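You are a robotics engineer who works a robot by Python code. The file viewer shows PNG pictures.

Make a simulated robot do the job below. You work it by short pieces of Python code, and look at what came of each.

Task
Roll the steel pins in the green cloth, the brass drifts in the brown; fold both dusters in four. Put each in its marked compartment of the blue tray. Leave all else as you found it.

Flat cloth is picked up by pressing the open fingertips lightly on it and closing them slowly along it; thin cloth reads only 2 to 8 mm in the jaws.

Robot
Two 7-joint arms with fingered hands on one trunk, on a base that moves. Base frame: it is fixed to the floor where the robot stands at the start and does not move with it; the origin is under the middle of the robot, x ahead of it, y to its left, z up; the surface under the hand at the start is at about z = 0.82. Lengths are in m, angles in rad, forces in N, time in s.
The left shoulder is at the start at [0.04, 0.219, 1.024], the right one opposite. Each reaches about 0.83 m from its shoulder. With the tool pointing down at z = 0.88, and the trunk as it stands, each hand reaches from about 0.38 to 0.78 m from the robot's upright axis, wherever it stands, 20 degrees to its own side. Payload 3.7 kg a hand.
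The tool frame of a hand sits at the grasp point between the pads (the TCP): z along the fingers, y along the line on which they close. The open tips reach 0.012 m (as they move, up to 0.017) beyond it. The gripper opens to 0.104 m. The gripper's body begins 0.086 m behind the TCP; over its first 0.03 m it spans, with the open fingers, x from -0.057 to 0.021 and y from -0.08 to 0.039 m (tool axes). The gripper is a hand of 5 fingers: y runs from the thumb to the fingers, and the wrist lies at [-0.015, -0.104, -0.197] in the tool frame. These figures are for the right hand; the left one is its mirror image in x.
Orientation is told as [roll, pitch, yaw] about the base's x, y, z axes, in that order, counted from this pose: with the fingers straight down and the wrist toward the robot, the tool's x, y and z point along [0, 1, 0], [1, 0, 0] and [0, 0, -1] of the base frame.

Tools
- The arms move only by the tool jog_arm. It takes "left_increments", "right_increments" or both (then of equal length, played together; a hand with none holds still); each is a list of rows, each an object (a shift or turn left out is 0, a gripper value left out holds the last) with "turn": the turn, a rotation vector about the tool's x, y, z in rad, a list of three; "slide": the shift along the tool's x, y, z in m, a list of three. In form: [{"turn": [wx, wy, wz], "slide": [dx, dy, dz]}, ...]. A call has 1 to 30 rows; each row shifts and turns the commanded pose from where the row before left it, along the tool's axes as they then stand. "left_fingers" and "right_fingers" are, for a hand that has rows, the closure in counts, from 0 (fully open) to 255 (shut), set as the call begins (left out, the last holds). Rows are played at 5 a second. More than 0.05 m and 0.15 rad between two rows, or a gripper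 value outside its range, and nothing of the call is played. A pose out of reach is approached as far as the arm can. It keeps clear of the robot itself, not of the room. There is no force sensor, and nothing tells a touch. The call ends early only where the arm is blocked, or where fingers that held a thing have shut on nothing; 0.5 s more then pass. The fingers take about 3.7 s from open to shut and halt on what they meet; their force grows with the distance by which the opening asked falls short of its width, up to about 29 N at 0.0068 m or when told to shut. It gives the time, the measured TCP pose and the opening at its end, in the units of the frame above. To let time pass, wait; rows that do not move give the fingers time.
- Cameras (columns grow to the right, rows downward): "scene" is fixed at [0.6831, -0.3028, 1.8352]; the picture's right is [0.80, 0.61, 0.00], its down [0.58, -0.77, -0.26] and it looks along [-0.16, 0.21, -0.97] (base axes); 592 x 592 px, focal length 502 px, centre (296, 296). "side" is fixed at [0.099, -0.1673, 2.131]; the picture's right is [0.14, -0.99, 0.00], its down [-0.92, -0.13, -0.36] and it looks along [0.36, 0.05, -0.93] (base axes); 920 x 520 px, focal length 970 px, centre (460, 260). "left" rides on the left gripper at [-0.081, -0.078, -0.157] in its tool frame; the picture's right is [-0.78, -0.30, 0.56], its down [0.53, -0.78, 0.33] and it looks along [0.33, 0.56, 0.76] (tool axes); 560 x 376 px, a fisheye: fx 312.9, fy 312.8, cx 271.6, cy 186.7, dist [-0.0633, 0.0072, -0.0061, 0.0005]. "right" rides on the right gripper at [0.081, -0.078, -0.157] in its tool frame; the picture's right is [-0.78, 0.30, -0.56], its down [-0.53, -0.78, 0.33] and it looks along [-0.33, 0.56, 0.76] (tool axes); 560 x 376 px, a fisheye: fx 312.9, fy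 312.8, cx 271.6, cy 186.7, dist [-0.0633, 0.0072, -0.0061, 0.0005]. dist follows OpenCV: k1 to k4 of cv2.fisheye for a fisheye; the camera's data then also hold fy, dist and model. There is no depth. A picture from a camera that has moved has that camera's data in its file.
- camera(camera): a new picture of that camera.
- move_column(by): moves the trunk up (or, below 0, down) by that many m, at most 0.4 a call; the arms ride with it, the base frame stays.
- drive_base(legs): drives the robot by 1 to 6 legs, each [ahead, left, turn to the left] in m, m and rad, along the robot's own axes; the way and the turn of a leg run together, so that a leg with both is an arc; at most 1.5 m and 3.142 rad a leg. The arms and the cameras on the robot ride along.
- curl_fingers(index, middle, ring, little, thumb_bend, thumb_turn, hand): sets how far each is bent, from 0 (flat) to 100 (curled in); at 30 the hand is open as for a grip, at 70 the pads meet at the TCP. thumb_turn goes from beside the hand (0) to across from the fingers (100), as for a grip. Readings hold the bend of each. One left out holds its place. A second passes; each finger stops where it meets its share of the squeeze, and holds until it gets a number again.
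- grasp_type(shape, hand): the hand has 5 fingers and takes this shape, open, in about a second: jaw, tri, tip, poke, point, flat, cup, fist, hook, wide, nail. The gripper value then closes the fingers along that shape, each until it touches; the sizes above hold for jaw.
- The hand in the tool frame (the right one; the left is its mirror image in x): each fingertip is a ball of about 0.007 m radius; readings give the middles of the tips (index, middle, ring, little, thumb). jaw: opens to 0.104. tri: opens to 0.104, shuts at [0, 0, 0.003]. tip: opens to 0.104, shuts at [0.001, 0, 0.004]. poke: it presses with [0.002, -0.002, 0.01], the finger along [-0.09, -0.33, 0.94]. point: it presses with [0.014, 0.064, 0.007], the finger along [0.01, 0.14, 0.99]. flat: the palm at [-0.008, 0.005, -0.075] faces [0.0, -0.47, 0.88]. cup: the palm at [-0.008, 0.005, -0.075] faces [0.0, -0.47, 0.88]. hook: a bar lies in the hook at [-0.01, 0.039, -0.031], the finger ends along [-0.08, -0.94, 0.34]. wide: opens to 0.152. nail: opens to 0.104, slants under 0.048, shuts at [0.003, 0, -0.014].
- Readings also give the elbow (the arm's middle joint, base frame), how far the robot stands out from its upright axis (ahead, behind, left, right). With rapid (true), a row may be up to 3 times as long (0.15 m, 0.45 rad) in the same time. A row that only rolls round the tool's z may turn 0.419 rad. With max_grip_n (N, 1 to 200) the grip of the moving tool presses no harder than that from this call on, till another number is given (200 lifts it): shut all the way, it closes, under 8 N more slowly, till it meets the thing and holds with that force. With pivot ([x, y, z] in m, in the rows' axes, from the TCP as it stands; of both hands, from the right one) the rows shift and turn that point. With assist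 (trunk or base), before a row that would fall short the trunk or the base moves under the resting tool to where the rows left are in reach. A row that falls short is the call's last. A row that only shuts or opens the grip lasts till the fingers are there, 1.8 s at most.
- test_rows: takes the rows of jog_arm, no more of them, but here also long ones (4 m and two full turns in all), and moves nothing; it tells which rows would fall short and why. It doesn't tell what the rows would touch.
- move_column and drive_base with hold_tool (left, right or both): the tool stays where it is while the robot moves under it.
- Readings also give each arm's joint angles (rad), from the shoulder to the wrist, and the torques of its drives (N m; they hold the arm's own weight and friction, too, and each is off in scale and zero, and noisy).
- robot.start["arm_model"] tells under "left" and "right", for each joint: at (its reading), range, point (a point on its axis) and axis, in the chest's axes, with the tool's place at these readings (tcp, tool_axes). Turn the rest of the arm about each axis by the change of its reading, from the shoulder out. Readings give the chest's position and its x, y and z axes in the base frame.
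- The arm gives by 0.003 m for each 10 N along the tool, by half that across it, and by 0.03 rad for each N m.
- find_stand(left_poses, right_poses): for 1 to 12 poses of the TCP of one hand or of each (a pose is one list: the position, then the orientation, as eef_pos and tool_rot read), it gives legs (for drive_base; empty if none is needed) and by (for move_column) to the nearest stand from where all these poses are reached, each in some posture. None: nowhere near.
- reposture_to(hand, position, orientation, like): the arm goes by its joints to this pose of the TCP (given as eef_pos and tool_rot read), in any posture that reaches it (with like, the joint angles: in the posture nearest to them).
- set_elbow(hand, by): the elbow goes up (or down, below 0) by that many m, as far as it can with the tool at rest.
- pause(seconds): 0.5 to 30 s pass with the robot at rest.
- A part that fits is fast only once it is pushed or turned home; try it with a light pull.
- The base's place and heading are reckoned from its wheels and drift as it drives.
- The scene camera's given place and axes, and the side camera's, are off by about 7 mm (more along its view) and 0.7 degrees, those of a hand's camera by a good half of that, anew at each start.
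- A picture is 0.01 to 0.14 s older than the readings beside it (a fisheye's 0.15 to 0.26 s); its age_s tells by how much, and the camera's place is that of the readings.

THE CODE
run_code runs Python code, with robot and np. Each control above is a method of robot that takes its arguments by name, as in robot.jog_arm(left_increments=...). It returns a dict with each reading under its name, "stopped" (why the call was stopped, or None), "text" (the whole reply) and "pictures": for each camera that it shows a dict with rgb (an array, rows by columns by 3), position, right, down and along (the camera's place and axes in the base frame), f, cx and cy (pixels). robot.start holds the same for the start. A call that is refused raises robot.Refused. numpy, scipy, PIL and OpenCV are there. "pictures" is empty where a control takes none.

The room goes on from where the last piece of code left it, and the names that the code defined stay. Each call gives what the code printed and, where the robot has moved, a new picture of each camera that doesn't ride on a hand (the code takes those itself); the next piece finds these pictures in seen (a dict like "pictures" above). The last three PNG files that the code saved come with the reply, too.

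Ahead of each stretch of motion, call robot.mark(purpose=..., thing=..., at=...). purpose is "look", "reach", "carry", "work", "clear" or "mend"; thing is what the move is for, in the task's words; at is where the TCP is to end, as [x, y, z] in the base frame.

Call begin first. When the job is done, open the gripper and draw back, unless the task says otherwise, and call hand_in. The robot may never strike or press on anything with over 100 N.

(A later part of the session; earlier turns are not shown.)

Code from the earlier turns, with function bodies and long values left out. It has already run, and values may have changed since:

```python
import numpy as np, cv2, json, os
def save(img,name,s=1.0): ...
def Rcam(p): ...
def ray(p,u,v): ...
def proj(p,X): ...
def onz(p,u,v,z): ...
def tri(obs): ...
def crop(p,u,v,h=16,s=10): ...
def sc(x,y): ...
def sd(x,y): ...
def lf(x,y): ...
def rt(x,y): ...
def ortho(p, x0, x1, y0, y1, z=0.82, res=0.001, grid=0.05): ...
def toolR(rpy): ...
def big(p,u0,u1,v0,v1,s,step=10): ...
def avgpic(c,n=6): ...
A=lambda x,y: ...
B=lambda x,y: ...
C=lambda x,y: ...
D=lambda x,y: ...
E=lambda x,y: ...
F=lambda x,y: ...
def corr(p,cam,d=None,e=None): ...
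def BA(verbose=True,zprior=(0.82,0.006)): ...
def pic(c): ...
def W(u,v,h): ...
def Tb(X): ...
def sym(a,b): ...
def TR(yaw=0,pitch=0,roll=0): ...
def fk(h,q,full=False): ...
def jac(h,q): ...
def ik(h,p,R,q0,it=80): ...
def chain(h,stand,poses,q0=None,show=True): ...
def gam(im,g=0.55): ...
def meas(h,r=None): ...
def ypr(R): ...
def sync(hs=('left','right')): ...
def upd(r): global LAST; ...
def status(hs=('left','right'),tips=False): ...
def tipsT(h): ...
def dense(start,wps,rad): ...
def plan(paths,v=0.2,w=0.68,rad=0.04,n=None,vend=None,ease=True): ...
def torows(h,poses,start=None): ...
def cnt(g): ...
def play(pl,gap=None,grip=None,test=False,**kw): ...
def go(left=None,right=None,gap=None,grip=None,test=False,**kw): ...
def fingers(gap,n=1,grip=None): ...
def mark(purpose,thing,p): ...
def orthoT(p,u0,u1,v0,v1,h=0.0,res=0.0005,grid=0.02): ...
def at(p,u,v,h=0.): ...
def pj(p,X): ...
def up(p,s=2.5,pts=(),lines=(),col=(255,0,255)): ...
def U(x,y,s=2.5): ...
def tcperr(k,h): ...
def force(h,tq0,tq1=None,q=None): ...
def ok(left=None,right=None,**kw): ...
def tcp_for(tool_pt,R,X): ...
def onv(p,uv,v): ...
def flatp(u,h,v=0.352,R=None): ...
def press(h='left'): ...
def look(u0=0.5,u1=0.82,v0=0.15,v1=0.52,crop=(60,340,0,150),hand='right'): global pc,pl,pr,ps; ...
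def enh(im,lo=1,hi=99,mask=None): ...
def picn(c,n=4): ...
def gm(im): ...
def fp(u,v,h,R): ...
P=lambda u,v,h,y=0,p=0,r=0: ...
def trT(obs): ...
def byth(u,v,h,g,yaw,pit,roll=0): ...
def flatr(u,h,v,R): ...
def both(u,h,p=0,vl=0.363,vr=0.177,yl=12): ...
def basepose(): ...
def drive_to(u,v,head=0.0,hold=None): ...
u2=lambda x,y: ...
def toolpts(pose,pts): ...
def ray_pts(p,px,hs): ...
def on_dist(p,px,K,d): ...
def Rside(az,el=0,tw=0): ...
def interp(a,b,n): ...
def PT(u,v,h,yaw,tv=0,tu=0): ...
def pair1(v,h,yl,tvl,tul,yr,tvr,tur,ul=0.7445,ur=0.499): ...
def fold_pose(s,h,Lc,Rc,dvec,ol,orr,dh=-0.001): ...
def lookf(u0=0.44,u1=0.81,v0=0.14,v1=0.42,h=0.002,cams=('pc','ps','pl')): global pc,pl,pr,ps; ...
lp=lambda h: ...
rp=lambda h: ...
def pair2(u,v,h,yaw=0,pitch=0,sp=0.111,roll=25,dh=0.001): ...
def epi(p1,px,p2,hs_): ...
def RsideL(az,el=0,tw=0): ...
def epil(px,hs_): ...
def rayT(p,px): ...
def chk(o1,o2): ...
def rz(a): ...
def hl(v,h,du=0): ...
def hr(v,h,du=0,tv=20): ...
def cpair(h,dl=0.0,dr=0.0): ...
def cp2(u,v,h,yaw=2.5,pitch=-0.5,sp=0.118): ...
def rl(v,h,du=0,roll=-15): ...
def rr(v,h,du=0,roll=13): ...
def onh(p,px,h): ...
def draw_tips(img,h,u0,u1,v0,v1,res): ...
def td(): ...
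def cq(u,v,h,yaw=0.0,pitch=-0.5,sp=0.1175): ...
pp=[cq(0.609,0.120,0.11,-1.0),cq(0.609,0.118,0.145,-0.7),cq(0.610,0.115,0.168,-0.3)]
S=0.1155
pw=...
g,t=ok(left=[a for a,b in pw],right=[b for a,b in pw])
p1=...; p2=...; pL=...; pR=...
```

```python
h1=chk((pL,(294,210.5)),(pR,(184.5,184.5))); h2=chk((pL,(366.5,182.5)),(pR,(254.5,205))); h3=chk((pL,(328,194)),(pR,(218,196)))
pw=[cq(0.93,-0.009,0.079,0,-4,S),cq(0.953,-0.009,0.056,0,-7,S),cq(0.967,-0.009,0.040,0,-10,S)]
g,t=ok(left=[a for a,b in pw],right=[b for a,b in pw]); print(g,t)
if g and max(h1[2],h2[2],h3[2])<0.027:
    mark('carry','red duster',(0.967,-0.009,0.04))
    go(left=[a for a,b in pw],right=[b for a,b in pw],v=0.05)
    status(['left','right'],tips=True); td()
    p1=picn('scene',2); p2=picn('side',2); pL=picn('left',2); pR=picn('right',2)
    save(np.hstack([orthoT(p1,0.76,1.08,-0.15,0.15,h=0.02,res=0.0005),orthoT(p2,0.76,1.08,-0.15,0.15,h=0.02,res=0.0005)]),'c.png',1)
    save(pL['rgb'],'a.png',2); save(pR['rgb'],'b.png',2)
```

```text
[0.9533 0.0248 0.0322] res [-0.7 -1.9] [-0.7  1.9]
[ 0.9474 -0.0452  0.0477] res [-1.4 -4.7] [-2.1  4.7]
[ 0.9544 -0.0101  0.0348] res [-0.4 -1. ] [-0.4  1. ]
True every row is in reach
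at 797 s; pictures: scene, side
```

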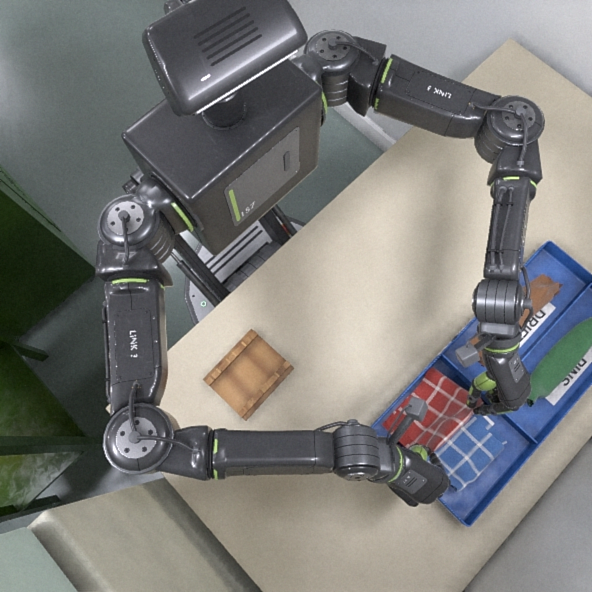

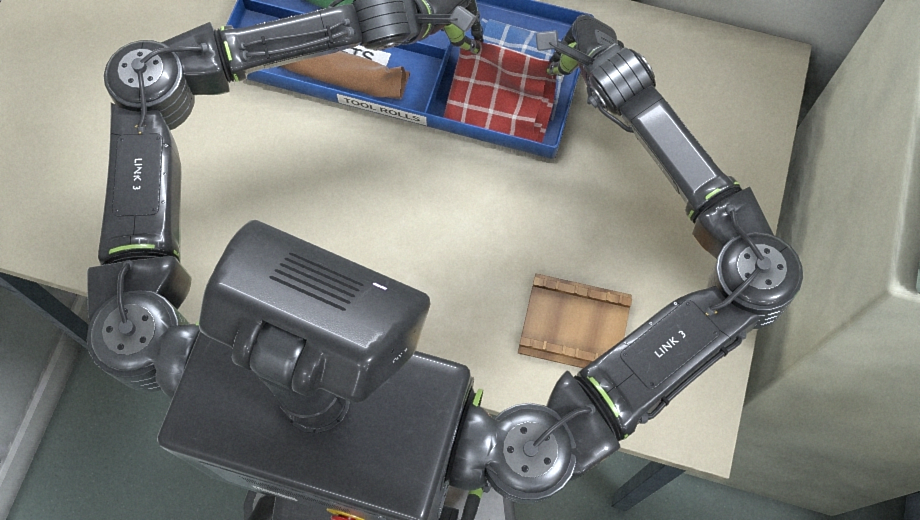

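```python
for (u,v),pxl in (((0.962,0.023),(294,210.5)),((0.959,-0.012),(328,194)),((0.957,-0.050),(366.5,182.5)),((0.989,-0.052),(351,162)),((0.995,-0.018),(319,172))):
    px=pj(p1,np.array([u,v,0.02]))
    print(np.round(px,1)); chk((pL,pxl),(p1,tuple(px)))
save(big(pL,270,410,140,240,7,10),'a.png',1)
save(big(p1,425,520,405,500,9,10),'b.png',1)
```

```text
[479.5 444.6]
[0.9632 0.0241 0.0126] res [-0.7 -0.5] [-0.5 -0. ]
[466.2 457. ]
[ 0.9583 -0.0125  0.0253] res [0.7 0.3] [0.4 0. ]
[452.  471.2]
[ 0.9547 -0.0514  0.0271] res [-0.4 -0.4] [-0.3 -0.1]
[464.5 485.1]
[ 0.9895 -0.0516  0.0182] res [ 0. -0.] [ 0. -0.]
[478.9 473.9]
[ 0.997  -0.0166  0.0113] res [-0.4 -0.2] [-0.3 -0.1]
at 797 s; pictures: a.png, b.png
```

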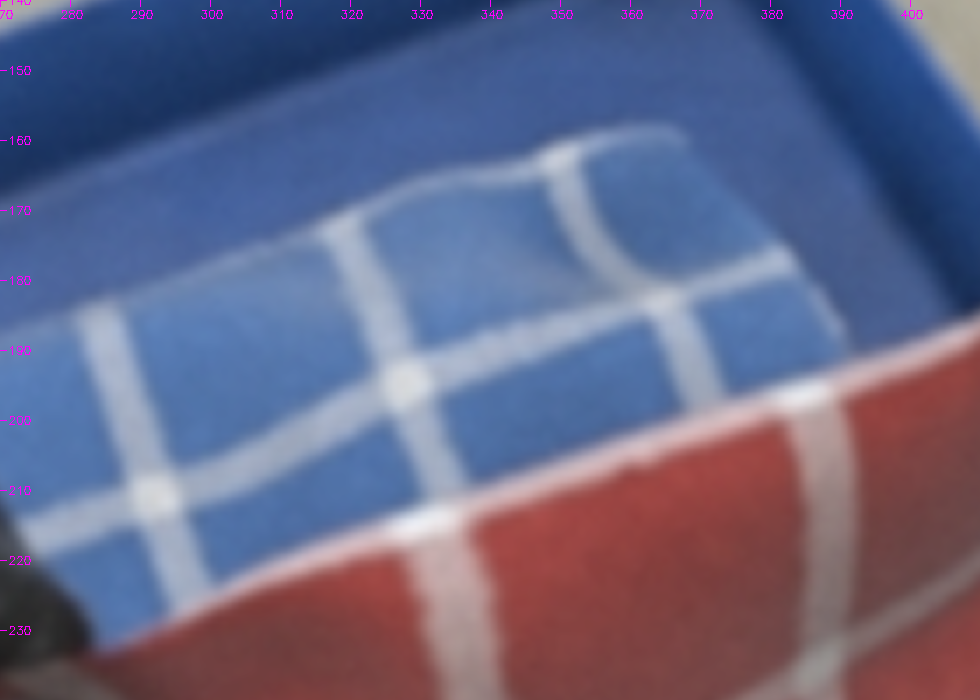

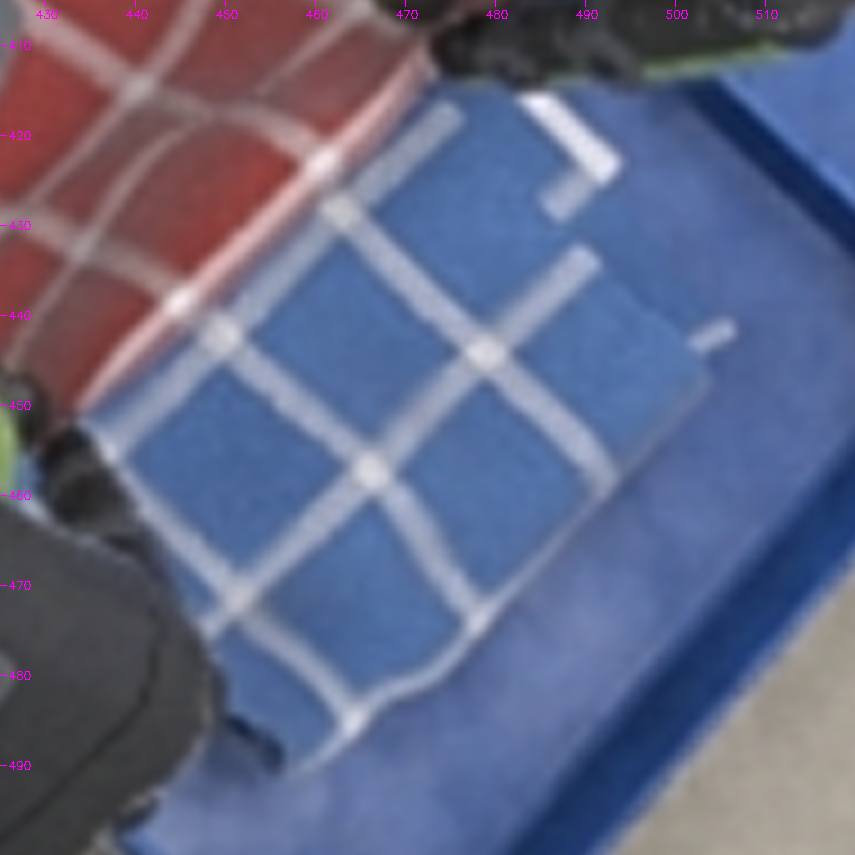

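```python
pw=[cq(0.93,-0.009,0.080,0,-4,S),cq(0.953,-0.009,0.058,0,-7,S),cq(0.968,-0.009,0.042,0,-10,S)]
Ls=[a for a,b in pw]; Rs=[b for a,b in pw]
Ls[-1]=(Ls[-1][0]+np.array([0,0,-0.003]),Ls[-1][1]); Rs[-1]=(Rs[-1][0]+np.array([0,0,0.001]),Rs[-1][1])
g,t=ok(left=Ls,right=Rs); print(g,t)
if g:
    mark('carry','red duster',(0.968,-0.009,0.042))
    go(left=Ls,right=Rs,v=0.05)
    status(['left','right'],tips=True); td()
    p1=picn('scene',2); p2=picn('side',2); pL=picn('left',2); pR=picn('right',2)
    save(np.hstack([orthoT(p1,0.76,1.08,-0.15,0.15,h=0.02,res=0.0005),orthoT(p2,0.76,1.08,-0.15,0.15,h=0.02,res=0.0005)]),'c.png',1)
    save(pL['rgb'],'a.png',2); save(pR['rgb'],'b.png',2)
```

```text
True every row is in reach
t 799.6 base [0.272 0.047] head 0.5 chest z 1.094
  left [0.9673 0.0493 0.039 ] [ -0.1 -10.  -24.8] meas-cmd mm [0.8 0.6 0. ] gap 0.0 bend [68.0, 100.0, 100.0, 100.0, 69.0, 100.0] 
      elbow [0.62 0.34 0.23] q [1.44, 0.297, -1.616, 1.096, 0.988, -0.616, 1.201] tq [24.75, -0.33, 6.7, 2.14, -0.57, 1.08, -0.18]
      tips [[0.9724, 0.0458, 0.0372], [0.9554, 0.0821, 0.0868], [0.9544, 0.099, 0.0855], [0.9536, 0.1128, 0.085], [0.9591, 0.0481, 0.0353]]
  right [ 0.9699 -0.0665  0.0454] [ -0.  -10.   24.9] meas-cmd mm [0.4 0.2 0.4] gap 0.0 bend [68.0, 99.0, 100.0, 100.0, 70.0, 100.0] 
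      elbow [ 0.59 -0.32  0.25] q [1.485, 0.555, -1.674, 1.196, -1.932, 0.524, -2.161] tq [18.31, 0.32, 7.07, -0.39, -0.28, -0.82, 0.03]
      tips [[0.9744, -0.0632, 0.0432], [0.9586, -0.099, 0.0907], [0.9567, -0.1157, 0.0924], [0.9556, -0.1295, 0.0912], [0.9602, -0.0636, 0.0399]]
left tipdist 0.0136 [ 0.0133 -0.0023  0.0019]
right tipdist 0.0146 [0.0143 0.0004 0.0033]
at 800 s; pictures: scene, side, c.png, a.png, b.png
```

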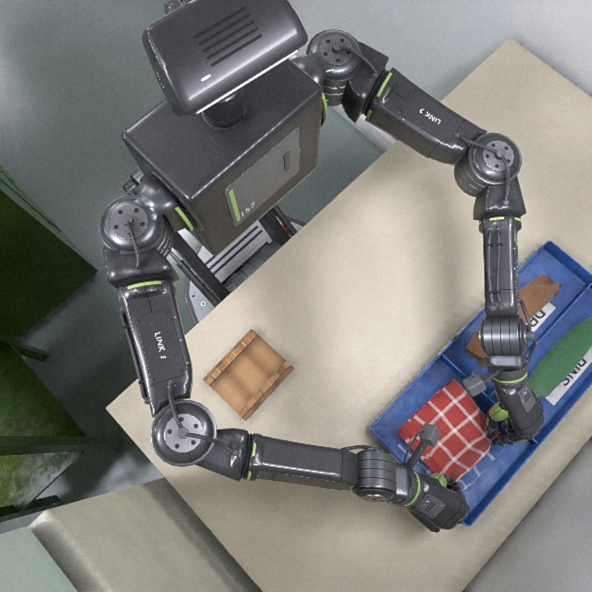

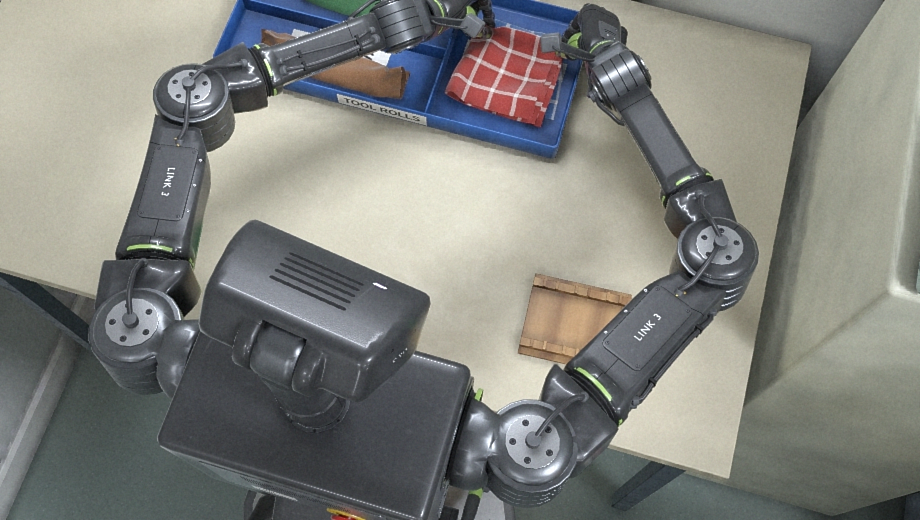

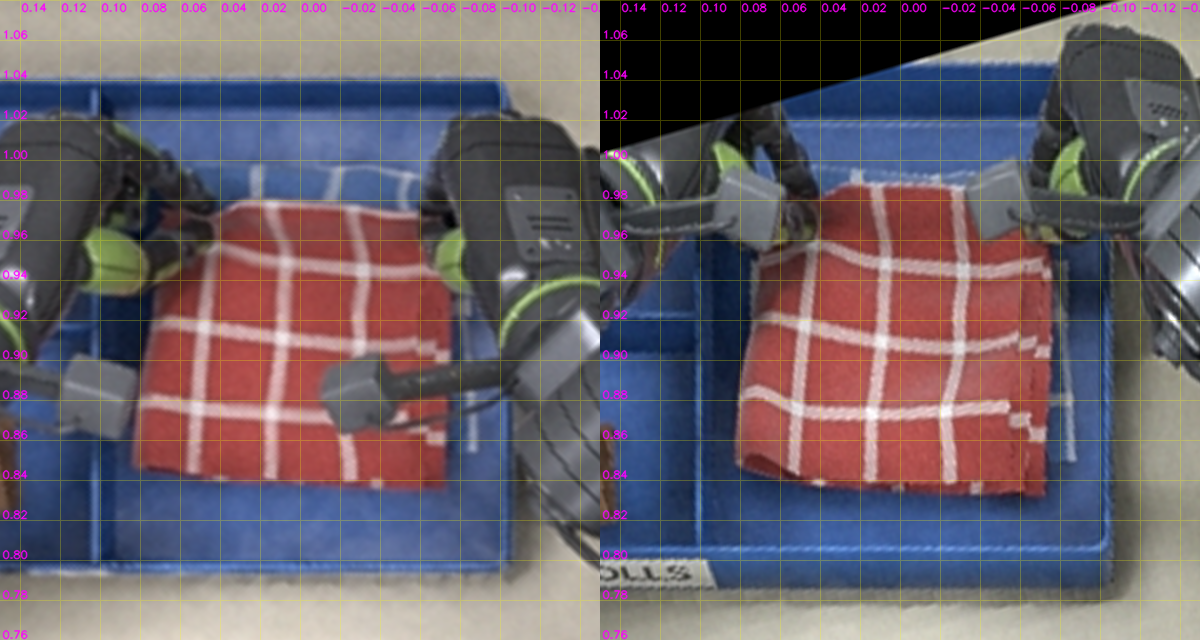

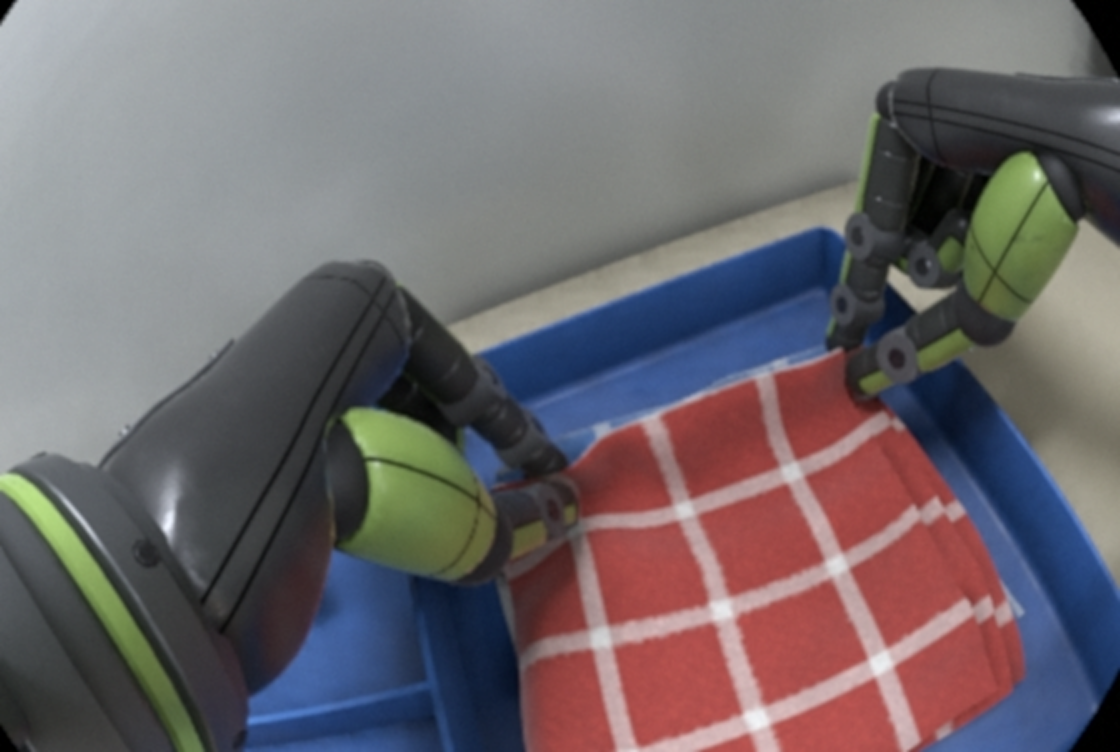

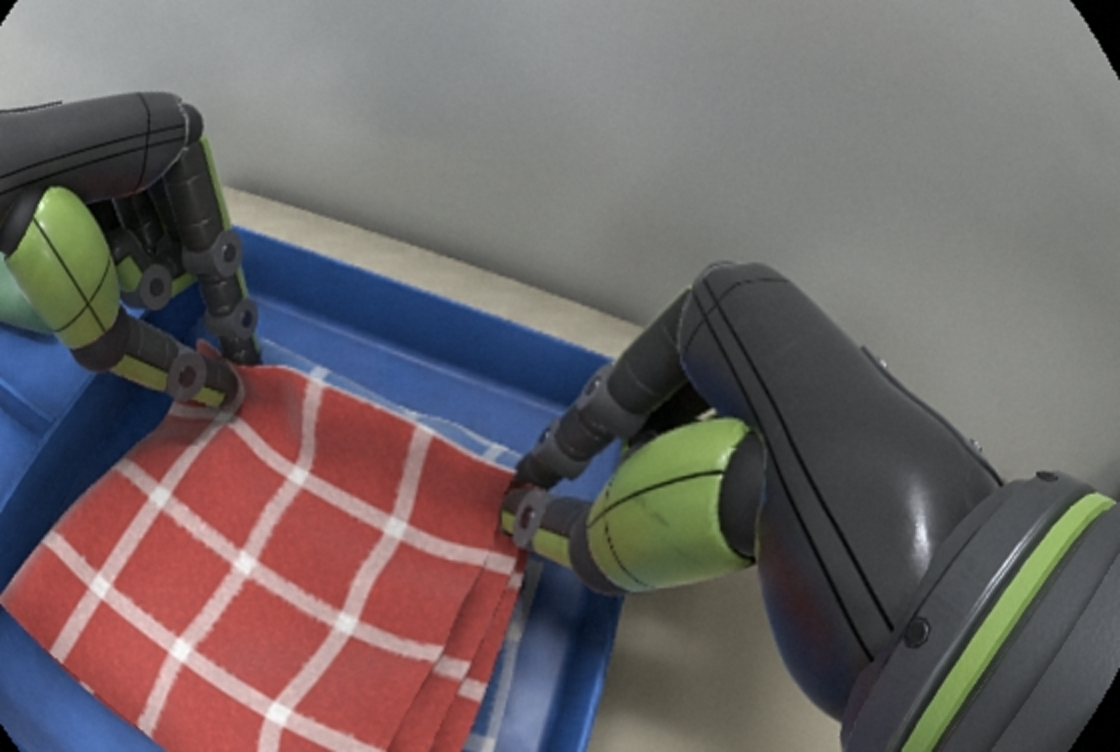

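```python
mark('clear','red duster',(0.93,-0.009,0.15))
a,b=cq(0.977,-0.009,0.043,0,-10,S)
a=(a[0]+np.array([0,0,-0.002]),a[1]); b=(b[0]+np.array([0,0,0.001]),b[1])
go(left=[a],right=[b],gap={'left':0.022,'right':0.022},v=0.02,n=5)
pw=[cq(0.98,-0.009,0.07,0,-9,S+0.012),cq(0.955,-0.006,0.12,0,-6,0.16),cq(0.90,0.0,0.16,0,-3,0.20)]
g,t=ok(left=[a for a,b in pw],right=[b for a,b in pw]); print(g,t)
if g:
    go(left=[a for a,b in pw],right=[b for a,b in pw],gap={'left':0.06,'right':0.06},v=0.08)
status(['left','right'])
p1=picn('scene',3); p2=picn('side',3); pL=picn('left',3); pR=picn('right',3)
save(np.hstack([orthoT(p1,0.76,1.08,-0.15,0.15,h=0.025,res=0.0005),orthoT(p2,0.76,1.08,-0.15,0.15,h=0.025,res=0.0005)]),'c.png',1)
save(pL['rgb'],'a.png',2); save(pR['rgb'],'b.png',2)
```

```text
True every row is in reach
t 805.1 base [0.272 0.047] head 0.5 chest z 1.097
  left [0.8984 0.1009 0.1597] [ -0.3  -2.9 -24.9] meas-cmd mm [-0.1  0.9 -0.3] gap 0.0588 bend [47.0, 93.0, 95.0, 96.0, 48.0, 100.0] 
      elbow [0.59 0.42 0.3 ] q [1.66, 0.553, -1.543, 1.466, 1.258, -0.925, 1.159] tq [23.32, -1.14, 7.99, 2.43, -0.75, 1.11, -0.13]
  right [ 0.9004 -0.0993  0.1623] [-0.  -2.9 24.9] meas-cmd mm [-1.1  0.7  0.3] gap 0.0588 bend [47.0, 93.0, 95.0, 96.0, 48.0, 100.0] 
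      elbow [ 0.55 -0.38  0.31] q [1.707, 0.764, -1.606, 1.491, -1.716, 0.859, -2.189] tq [16.19, 0.04, 7.52, -0.64, -0.25, -0.88, -0.05]
at 805 s; pictures: scene, side, c.png, a.png, b.png
```

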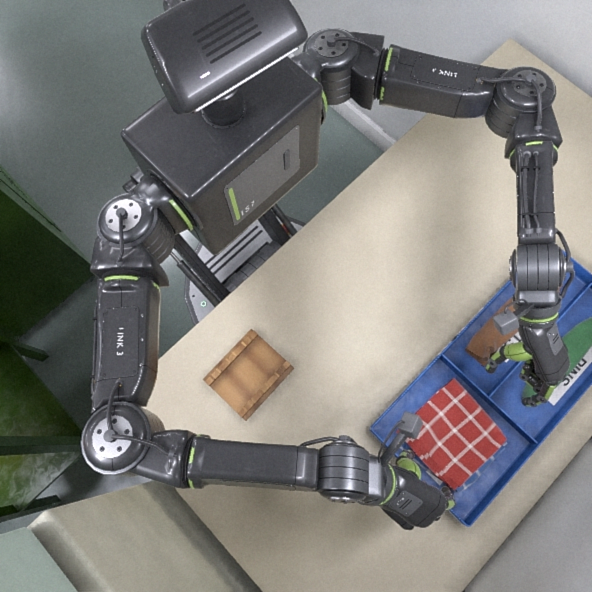

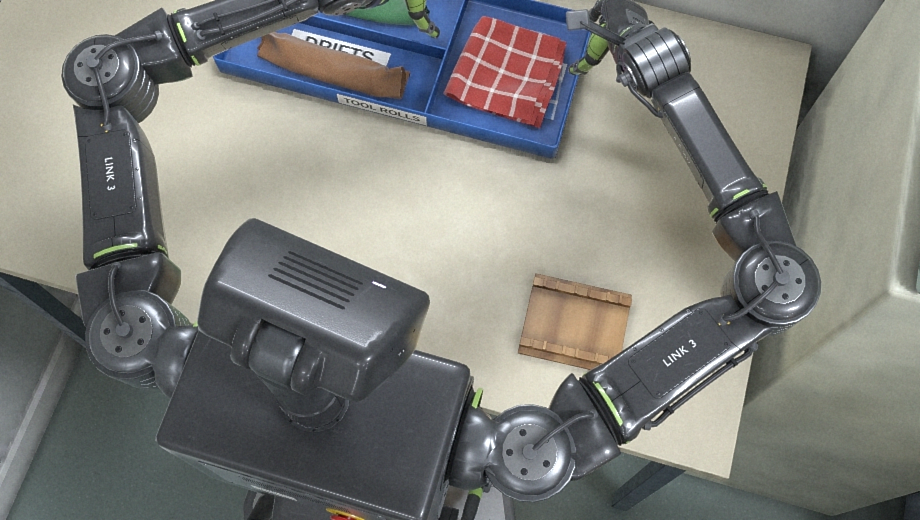

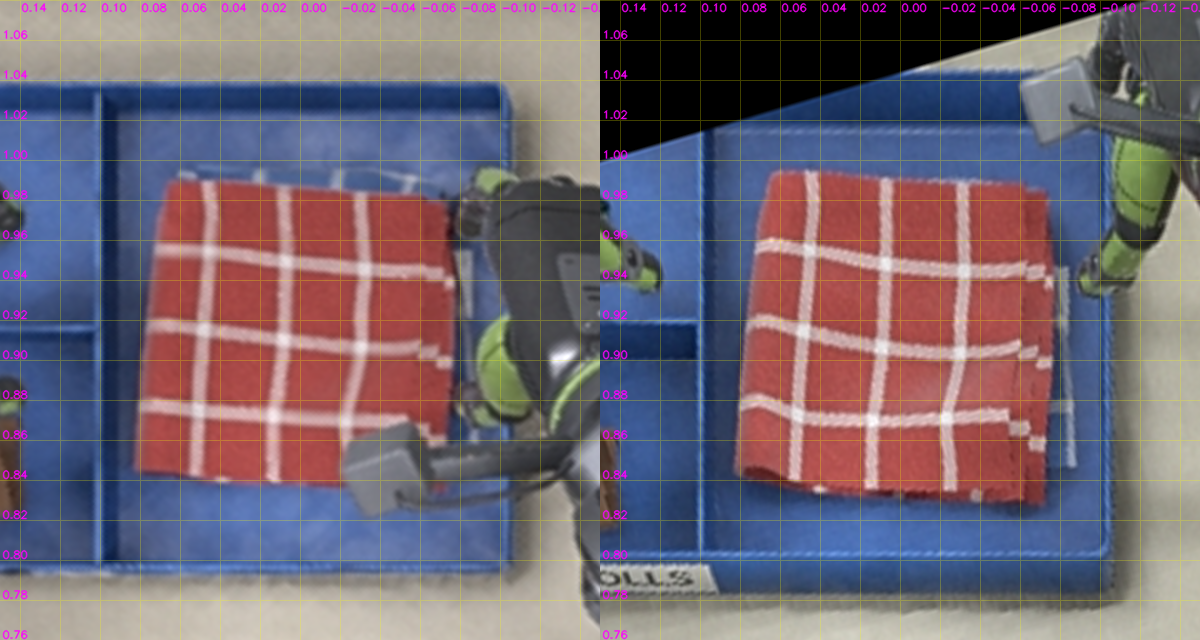

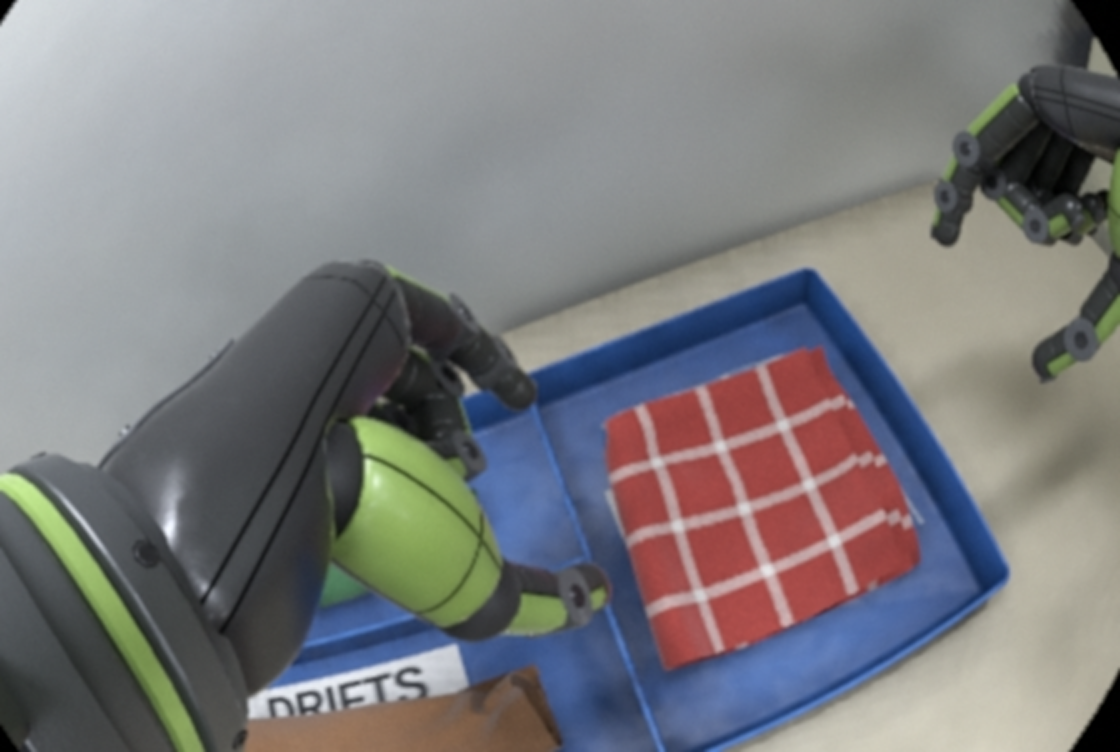

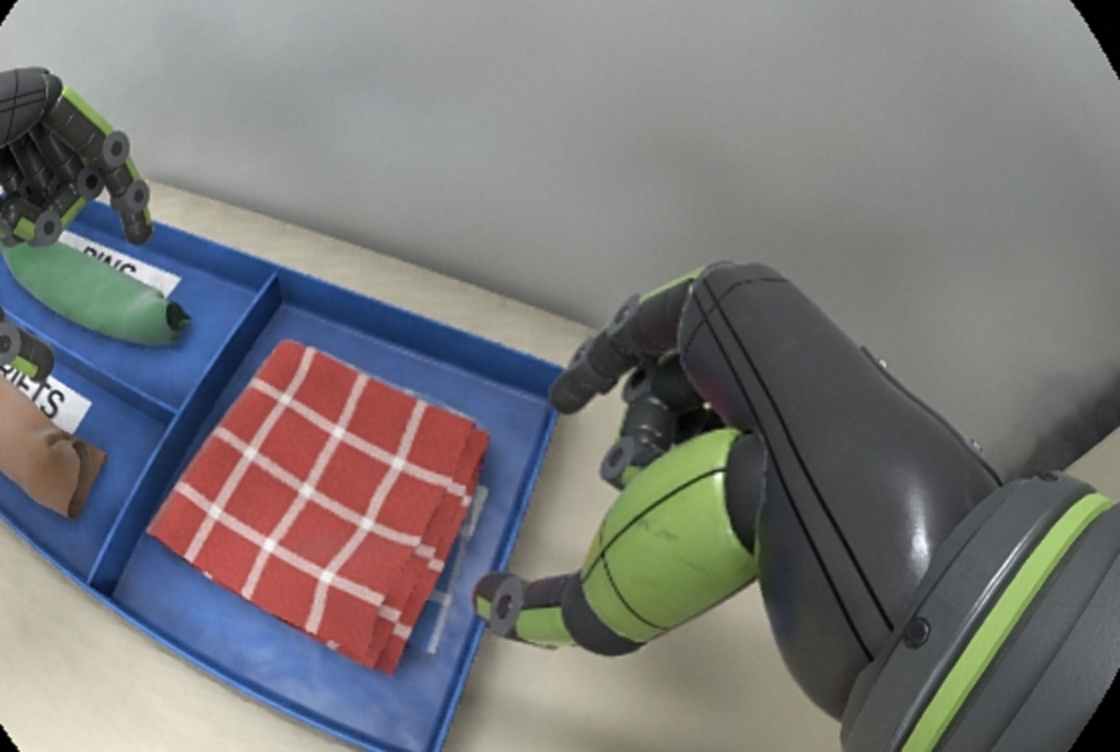

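```python
mark('clear','hands away from the tray',(0.72,0.085,0.20))
pw=[cq(0.82,0.04,0.19,0,-1,0.20),cq(0.72,0.085,0.20,0,0,0.20)]
g,t=ok(left=[a for a,b in pw],right=[b for a,b in pw]); print(g,t)
if g:
    go(left=[a for a,b in pw],right=[b for a,b in pw],gap={'left':0.104,'right':0.104},v=0.10)
status(['left','right'])
p1=picn('scene',3); p2=picn('side',3); pL=picn('left',3); pR=picn('right',3)
s0=robot.start['pictures']
save(np.hstack([s0['scene']['rgb'],p1['rgb']]),'a.png',1.5)
save(np.vstack([s0['side']['rgb'],p2['rgb']]),'b.png',1)
save(np.hstack([pL['rgb'],pR['rgb']]),'c.png',1.6)
```

```text
True every row is in reach
t 808.3 base [0.272 0.047] head 0.5 chest z 1.093
  left [0.7187 0.1862 0.2004] [  0.3   0.  -25. ] meas-cmd mm [0.2 1.2 0.4] gap 0.0929 bend [30.0, 93.0, 95.0, 96.0, 33.0, 98.0] 
      elbow [0.47 0.53 0.32] q [1.841, 1.066, -1.511, 2.176, 1.384, -1.122, 1.353] tq [13.99, -3.74, 6.57, 0.75, -0.94, 0.76, -0.27]
  right [ 0.7204 -0.0134  0.2023] [-0.  -0.1 25. ] meas-cmd mm [-1.1  1.6  0.3] gap 0.1039 bend [30.0, 93.0, 95.0, 96.0, 33.0, 97.0] 
      elbow [ 0.53 -0.39  0.35] q [1.904, 0.826, -1.581, 2.154, -1.85, 1.147, -1.538] tq [12.72, -0.94, 6.63, -2.2, -0.62, -0.48, -0.03]
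at 809 s; pictures: scene, side, a.png, b.png, c.png
```

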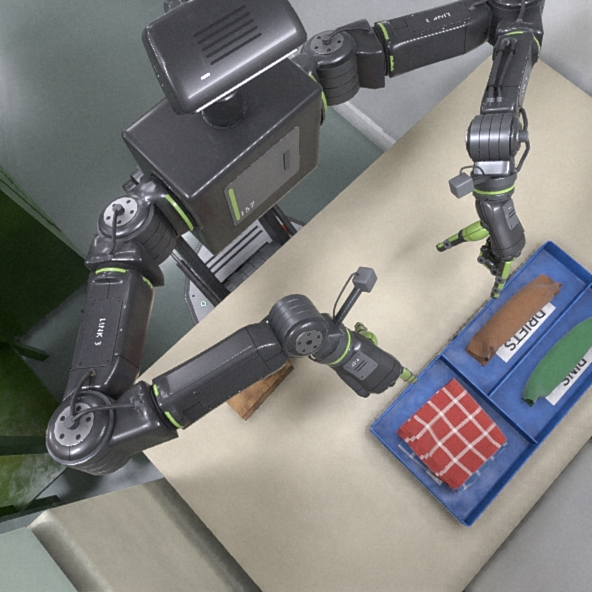

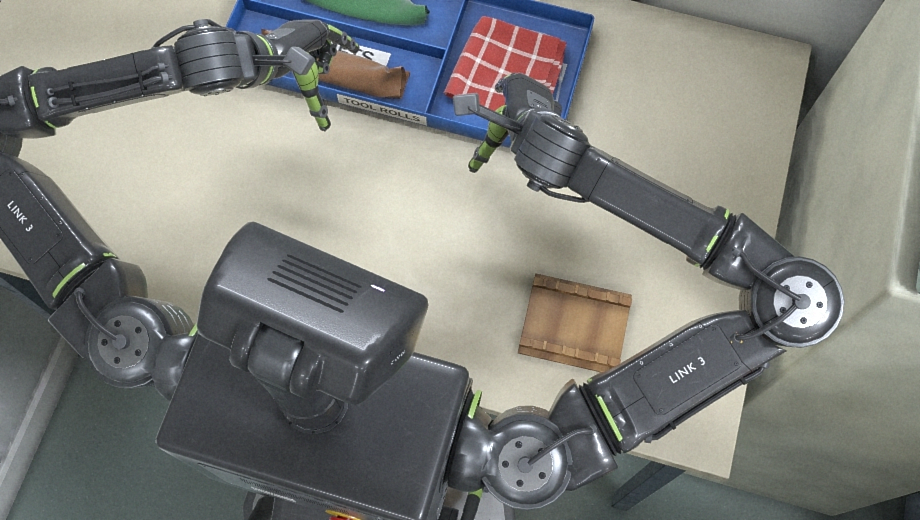

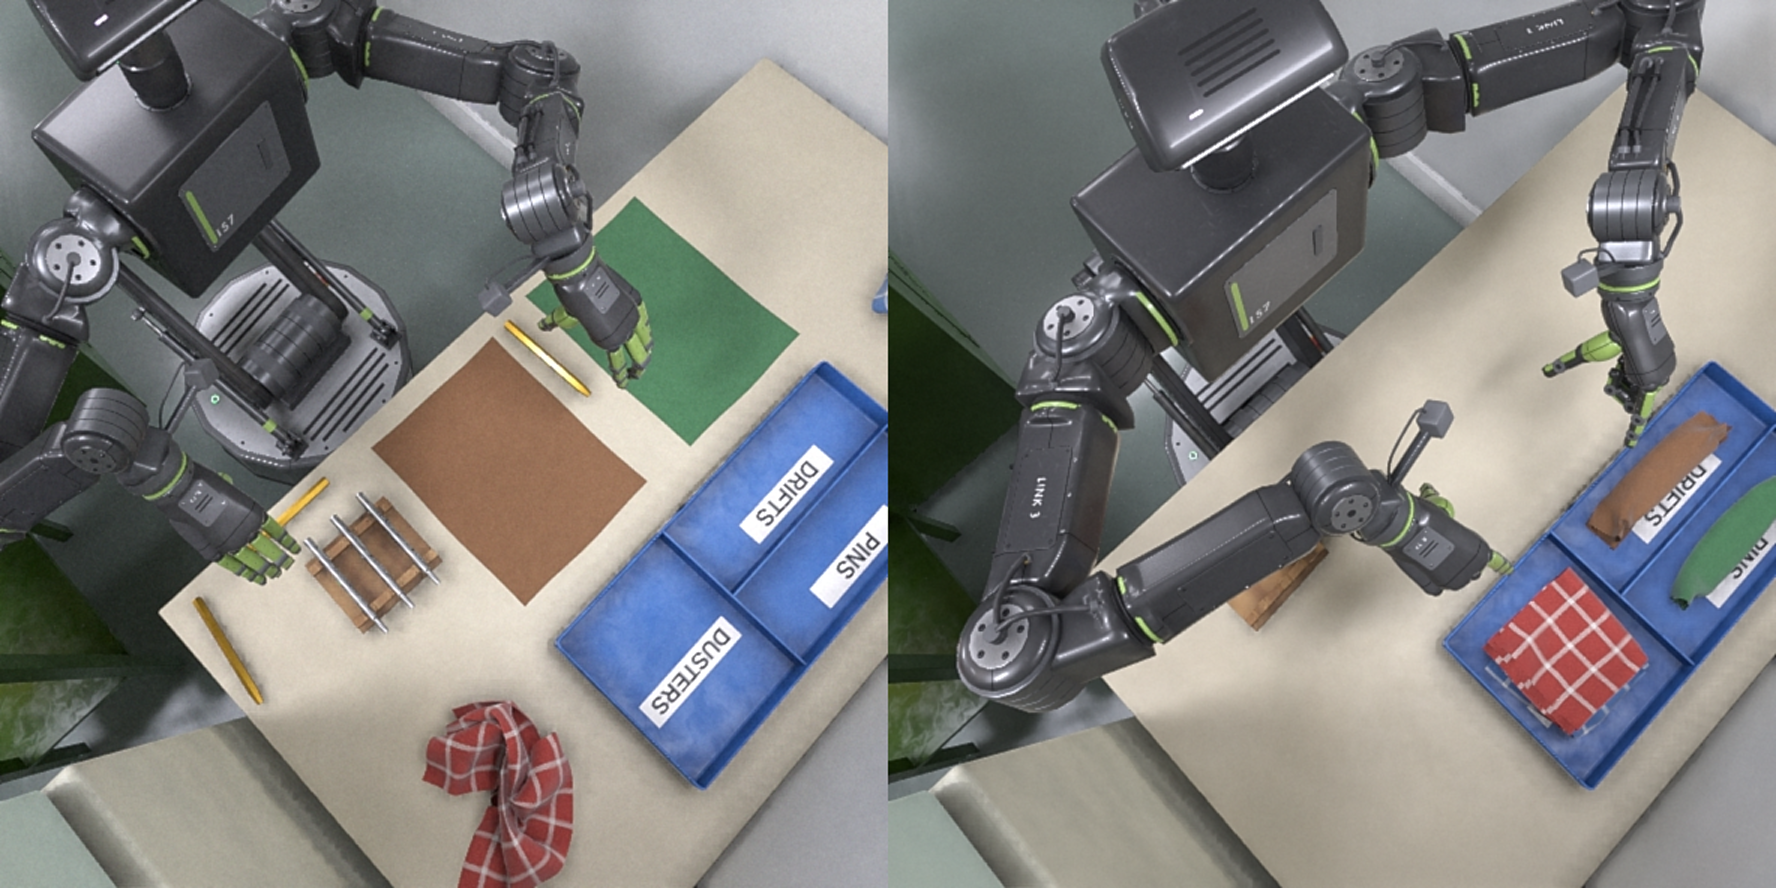

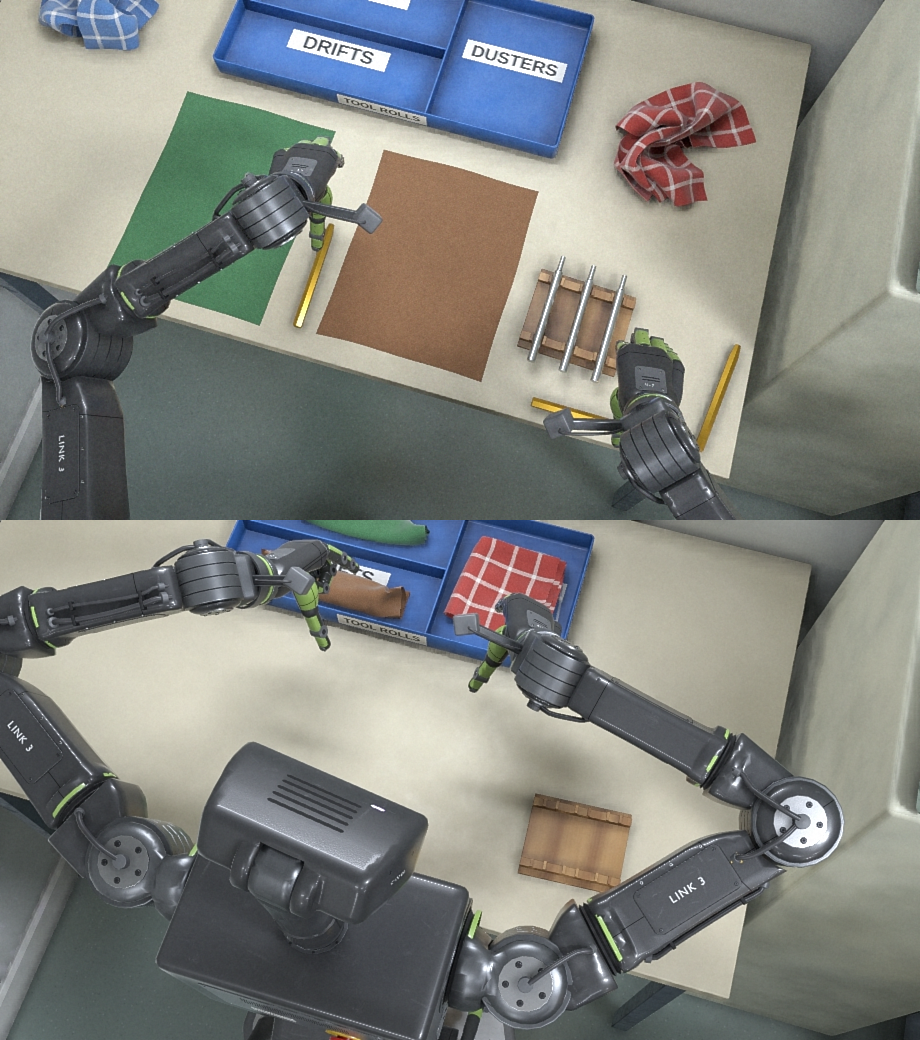

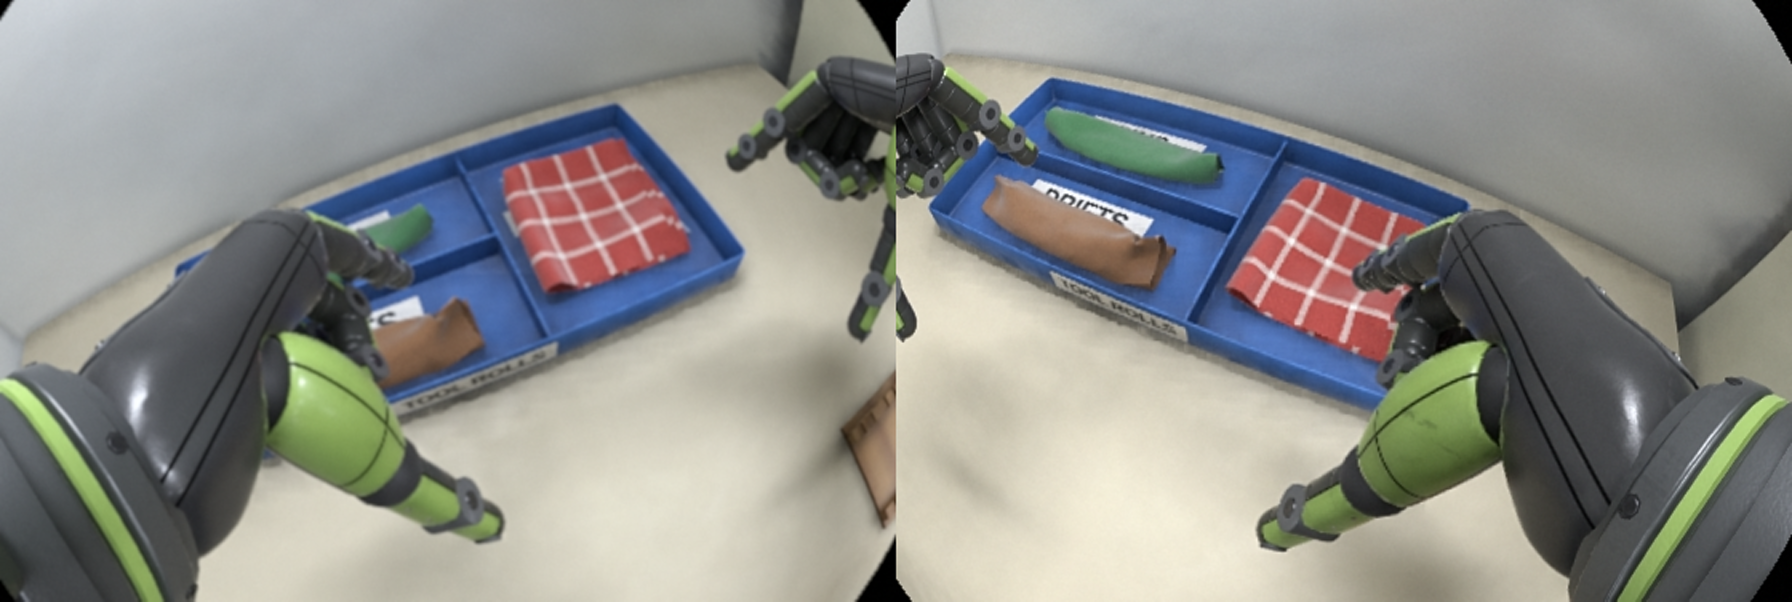

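Request:
hand_in()

```text
Handed in.
```

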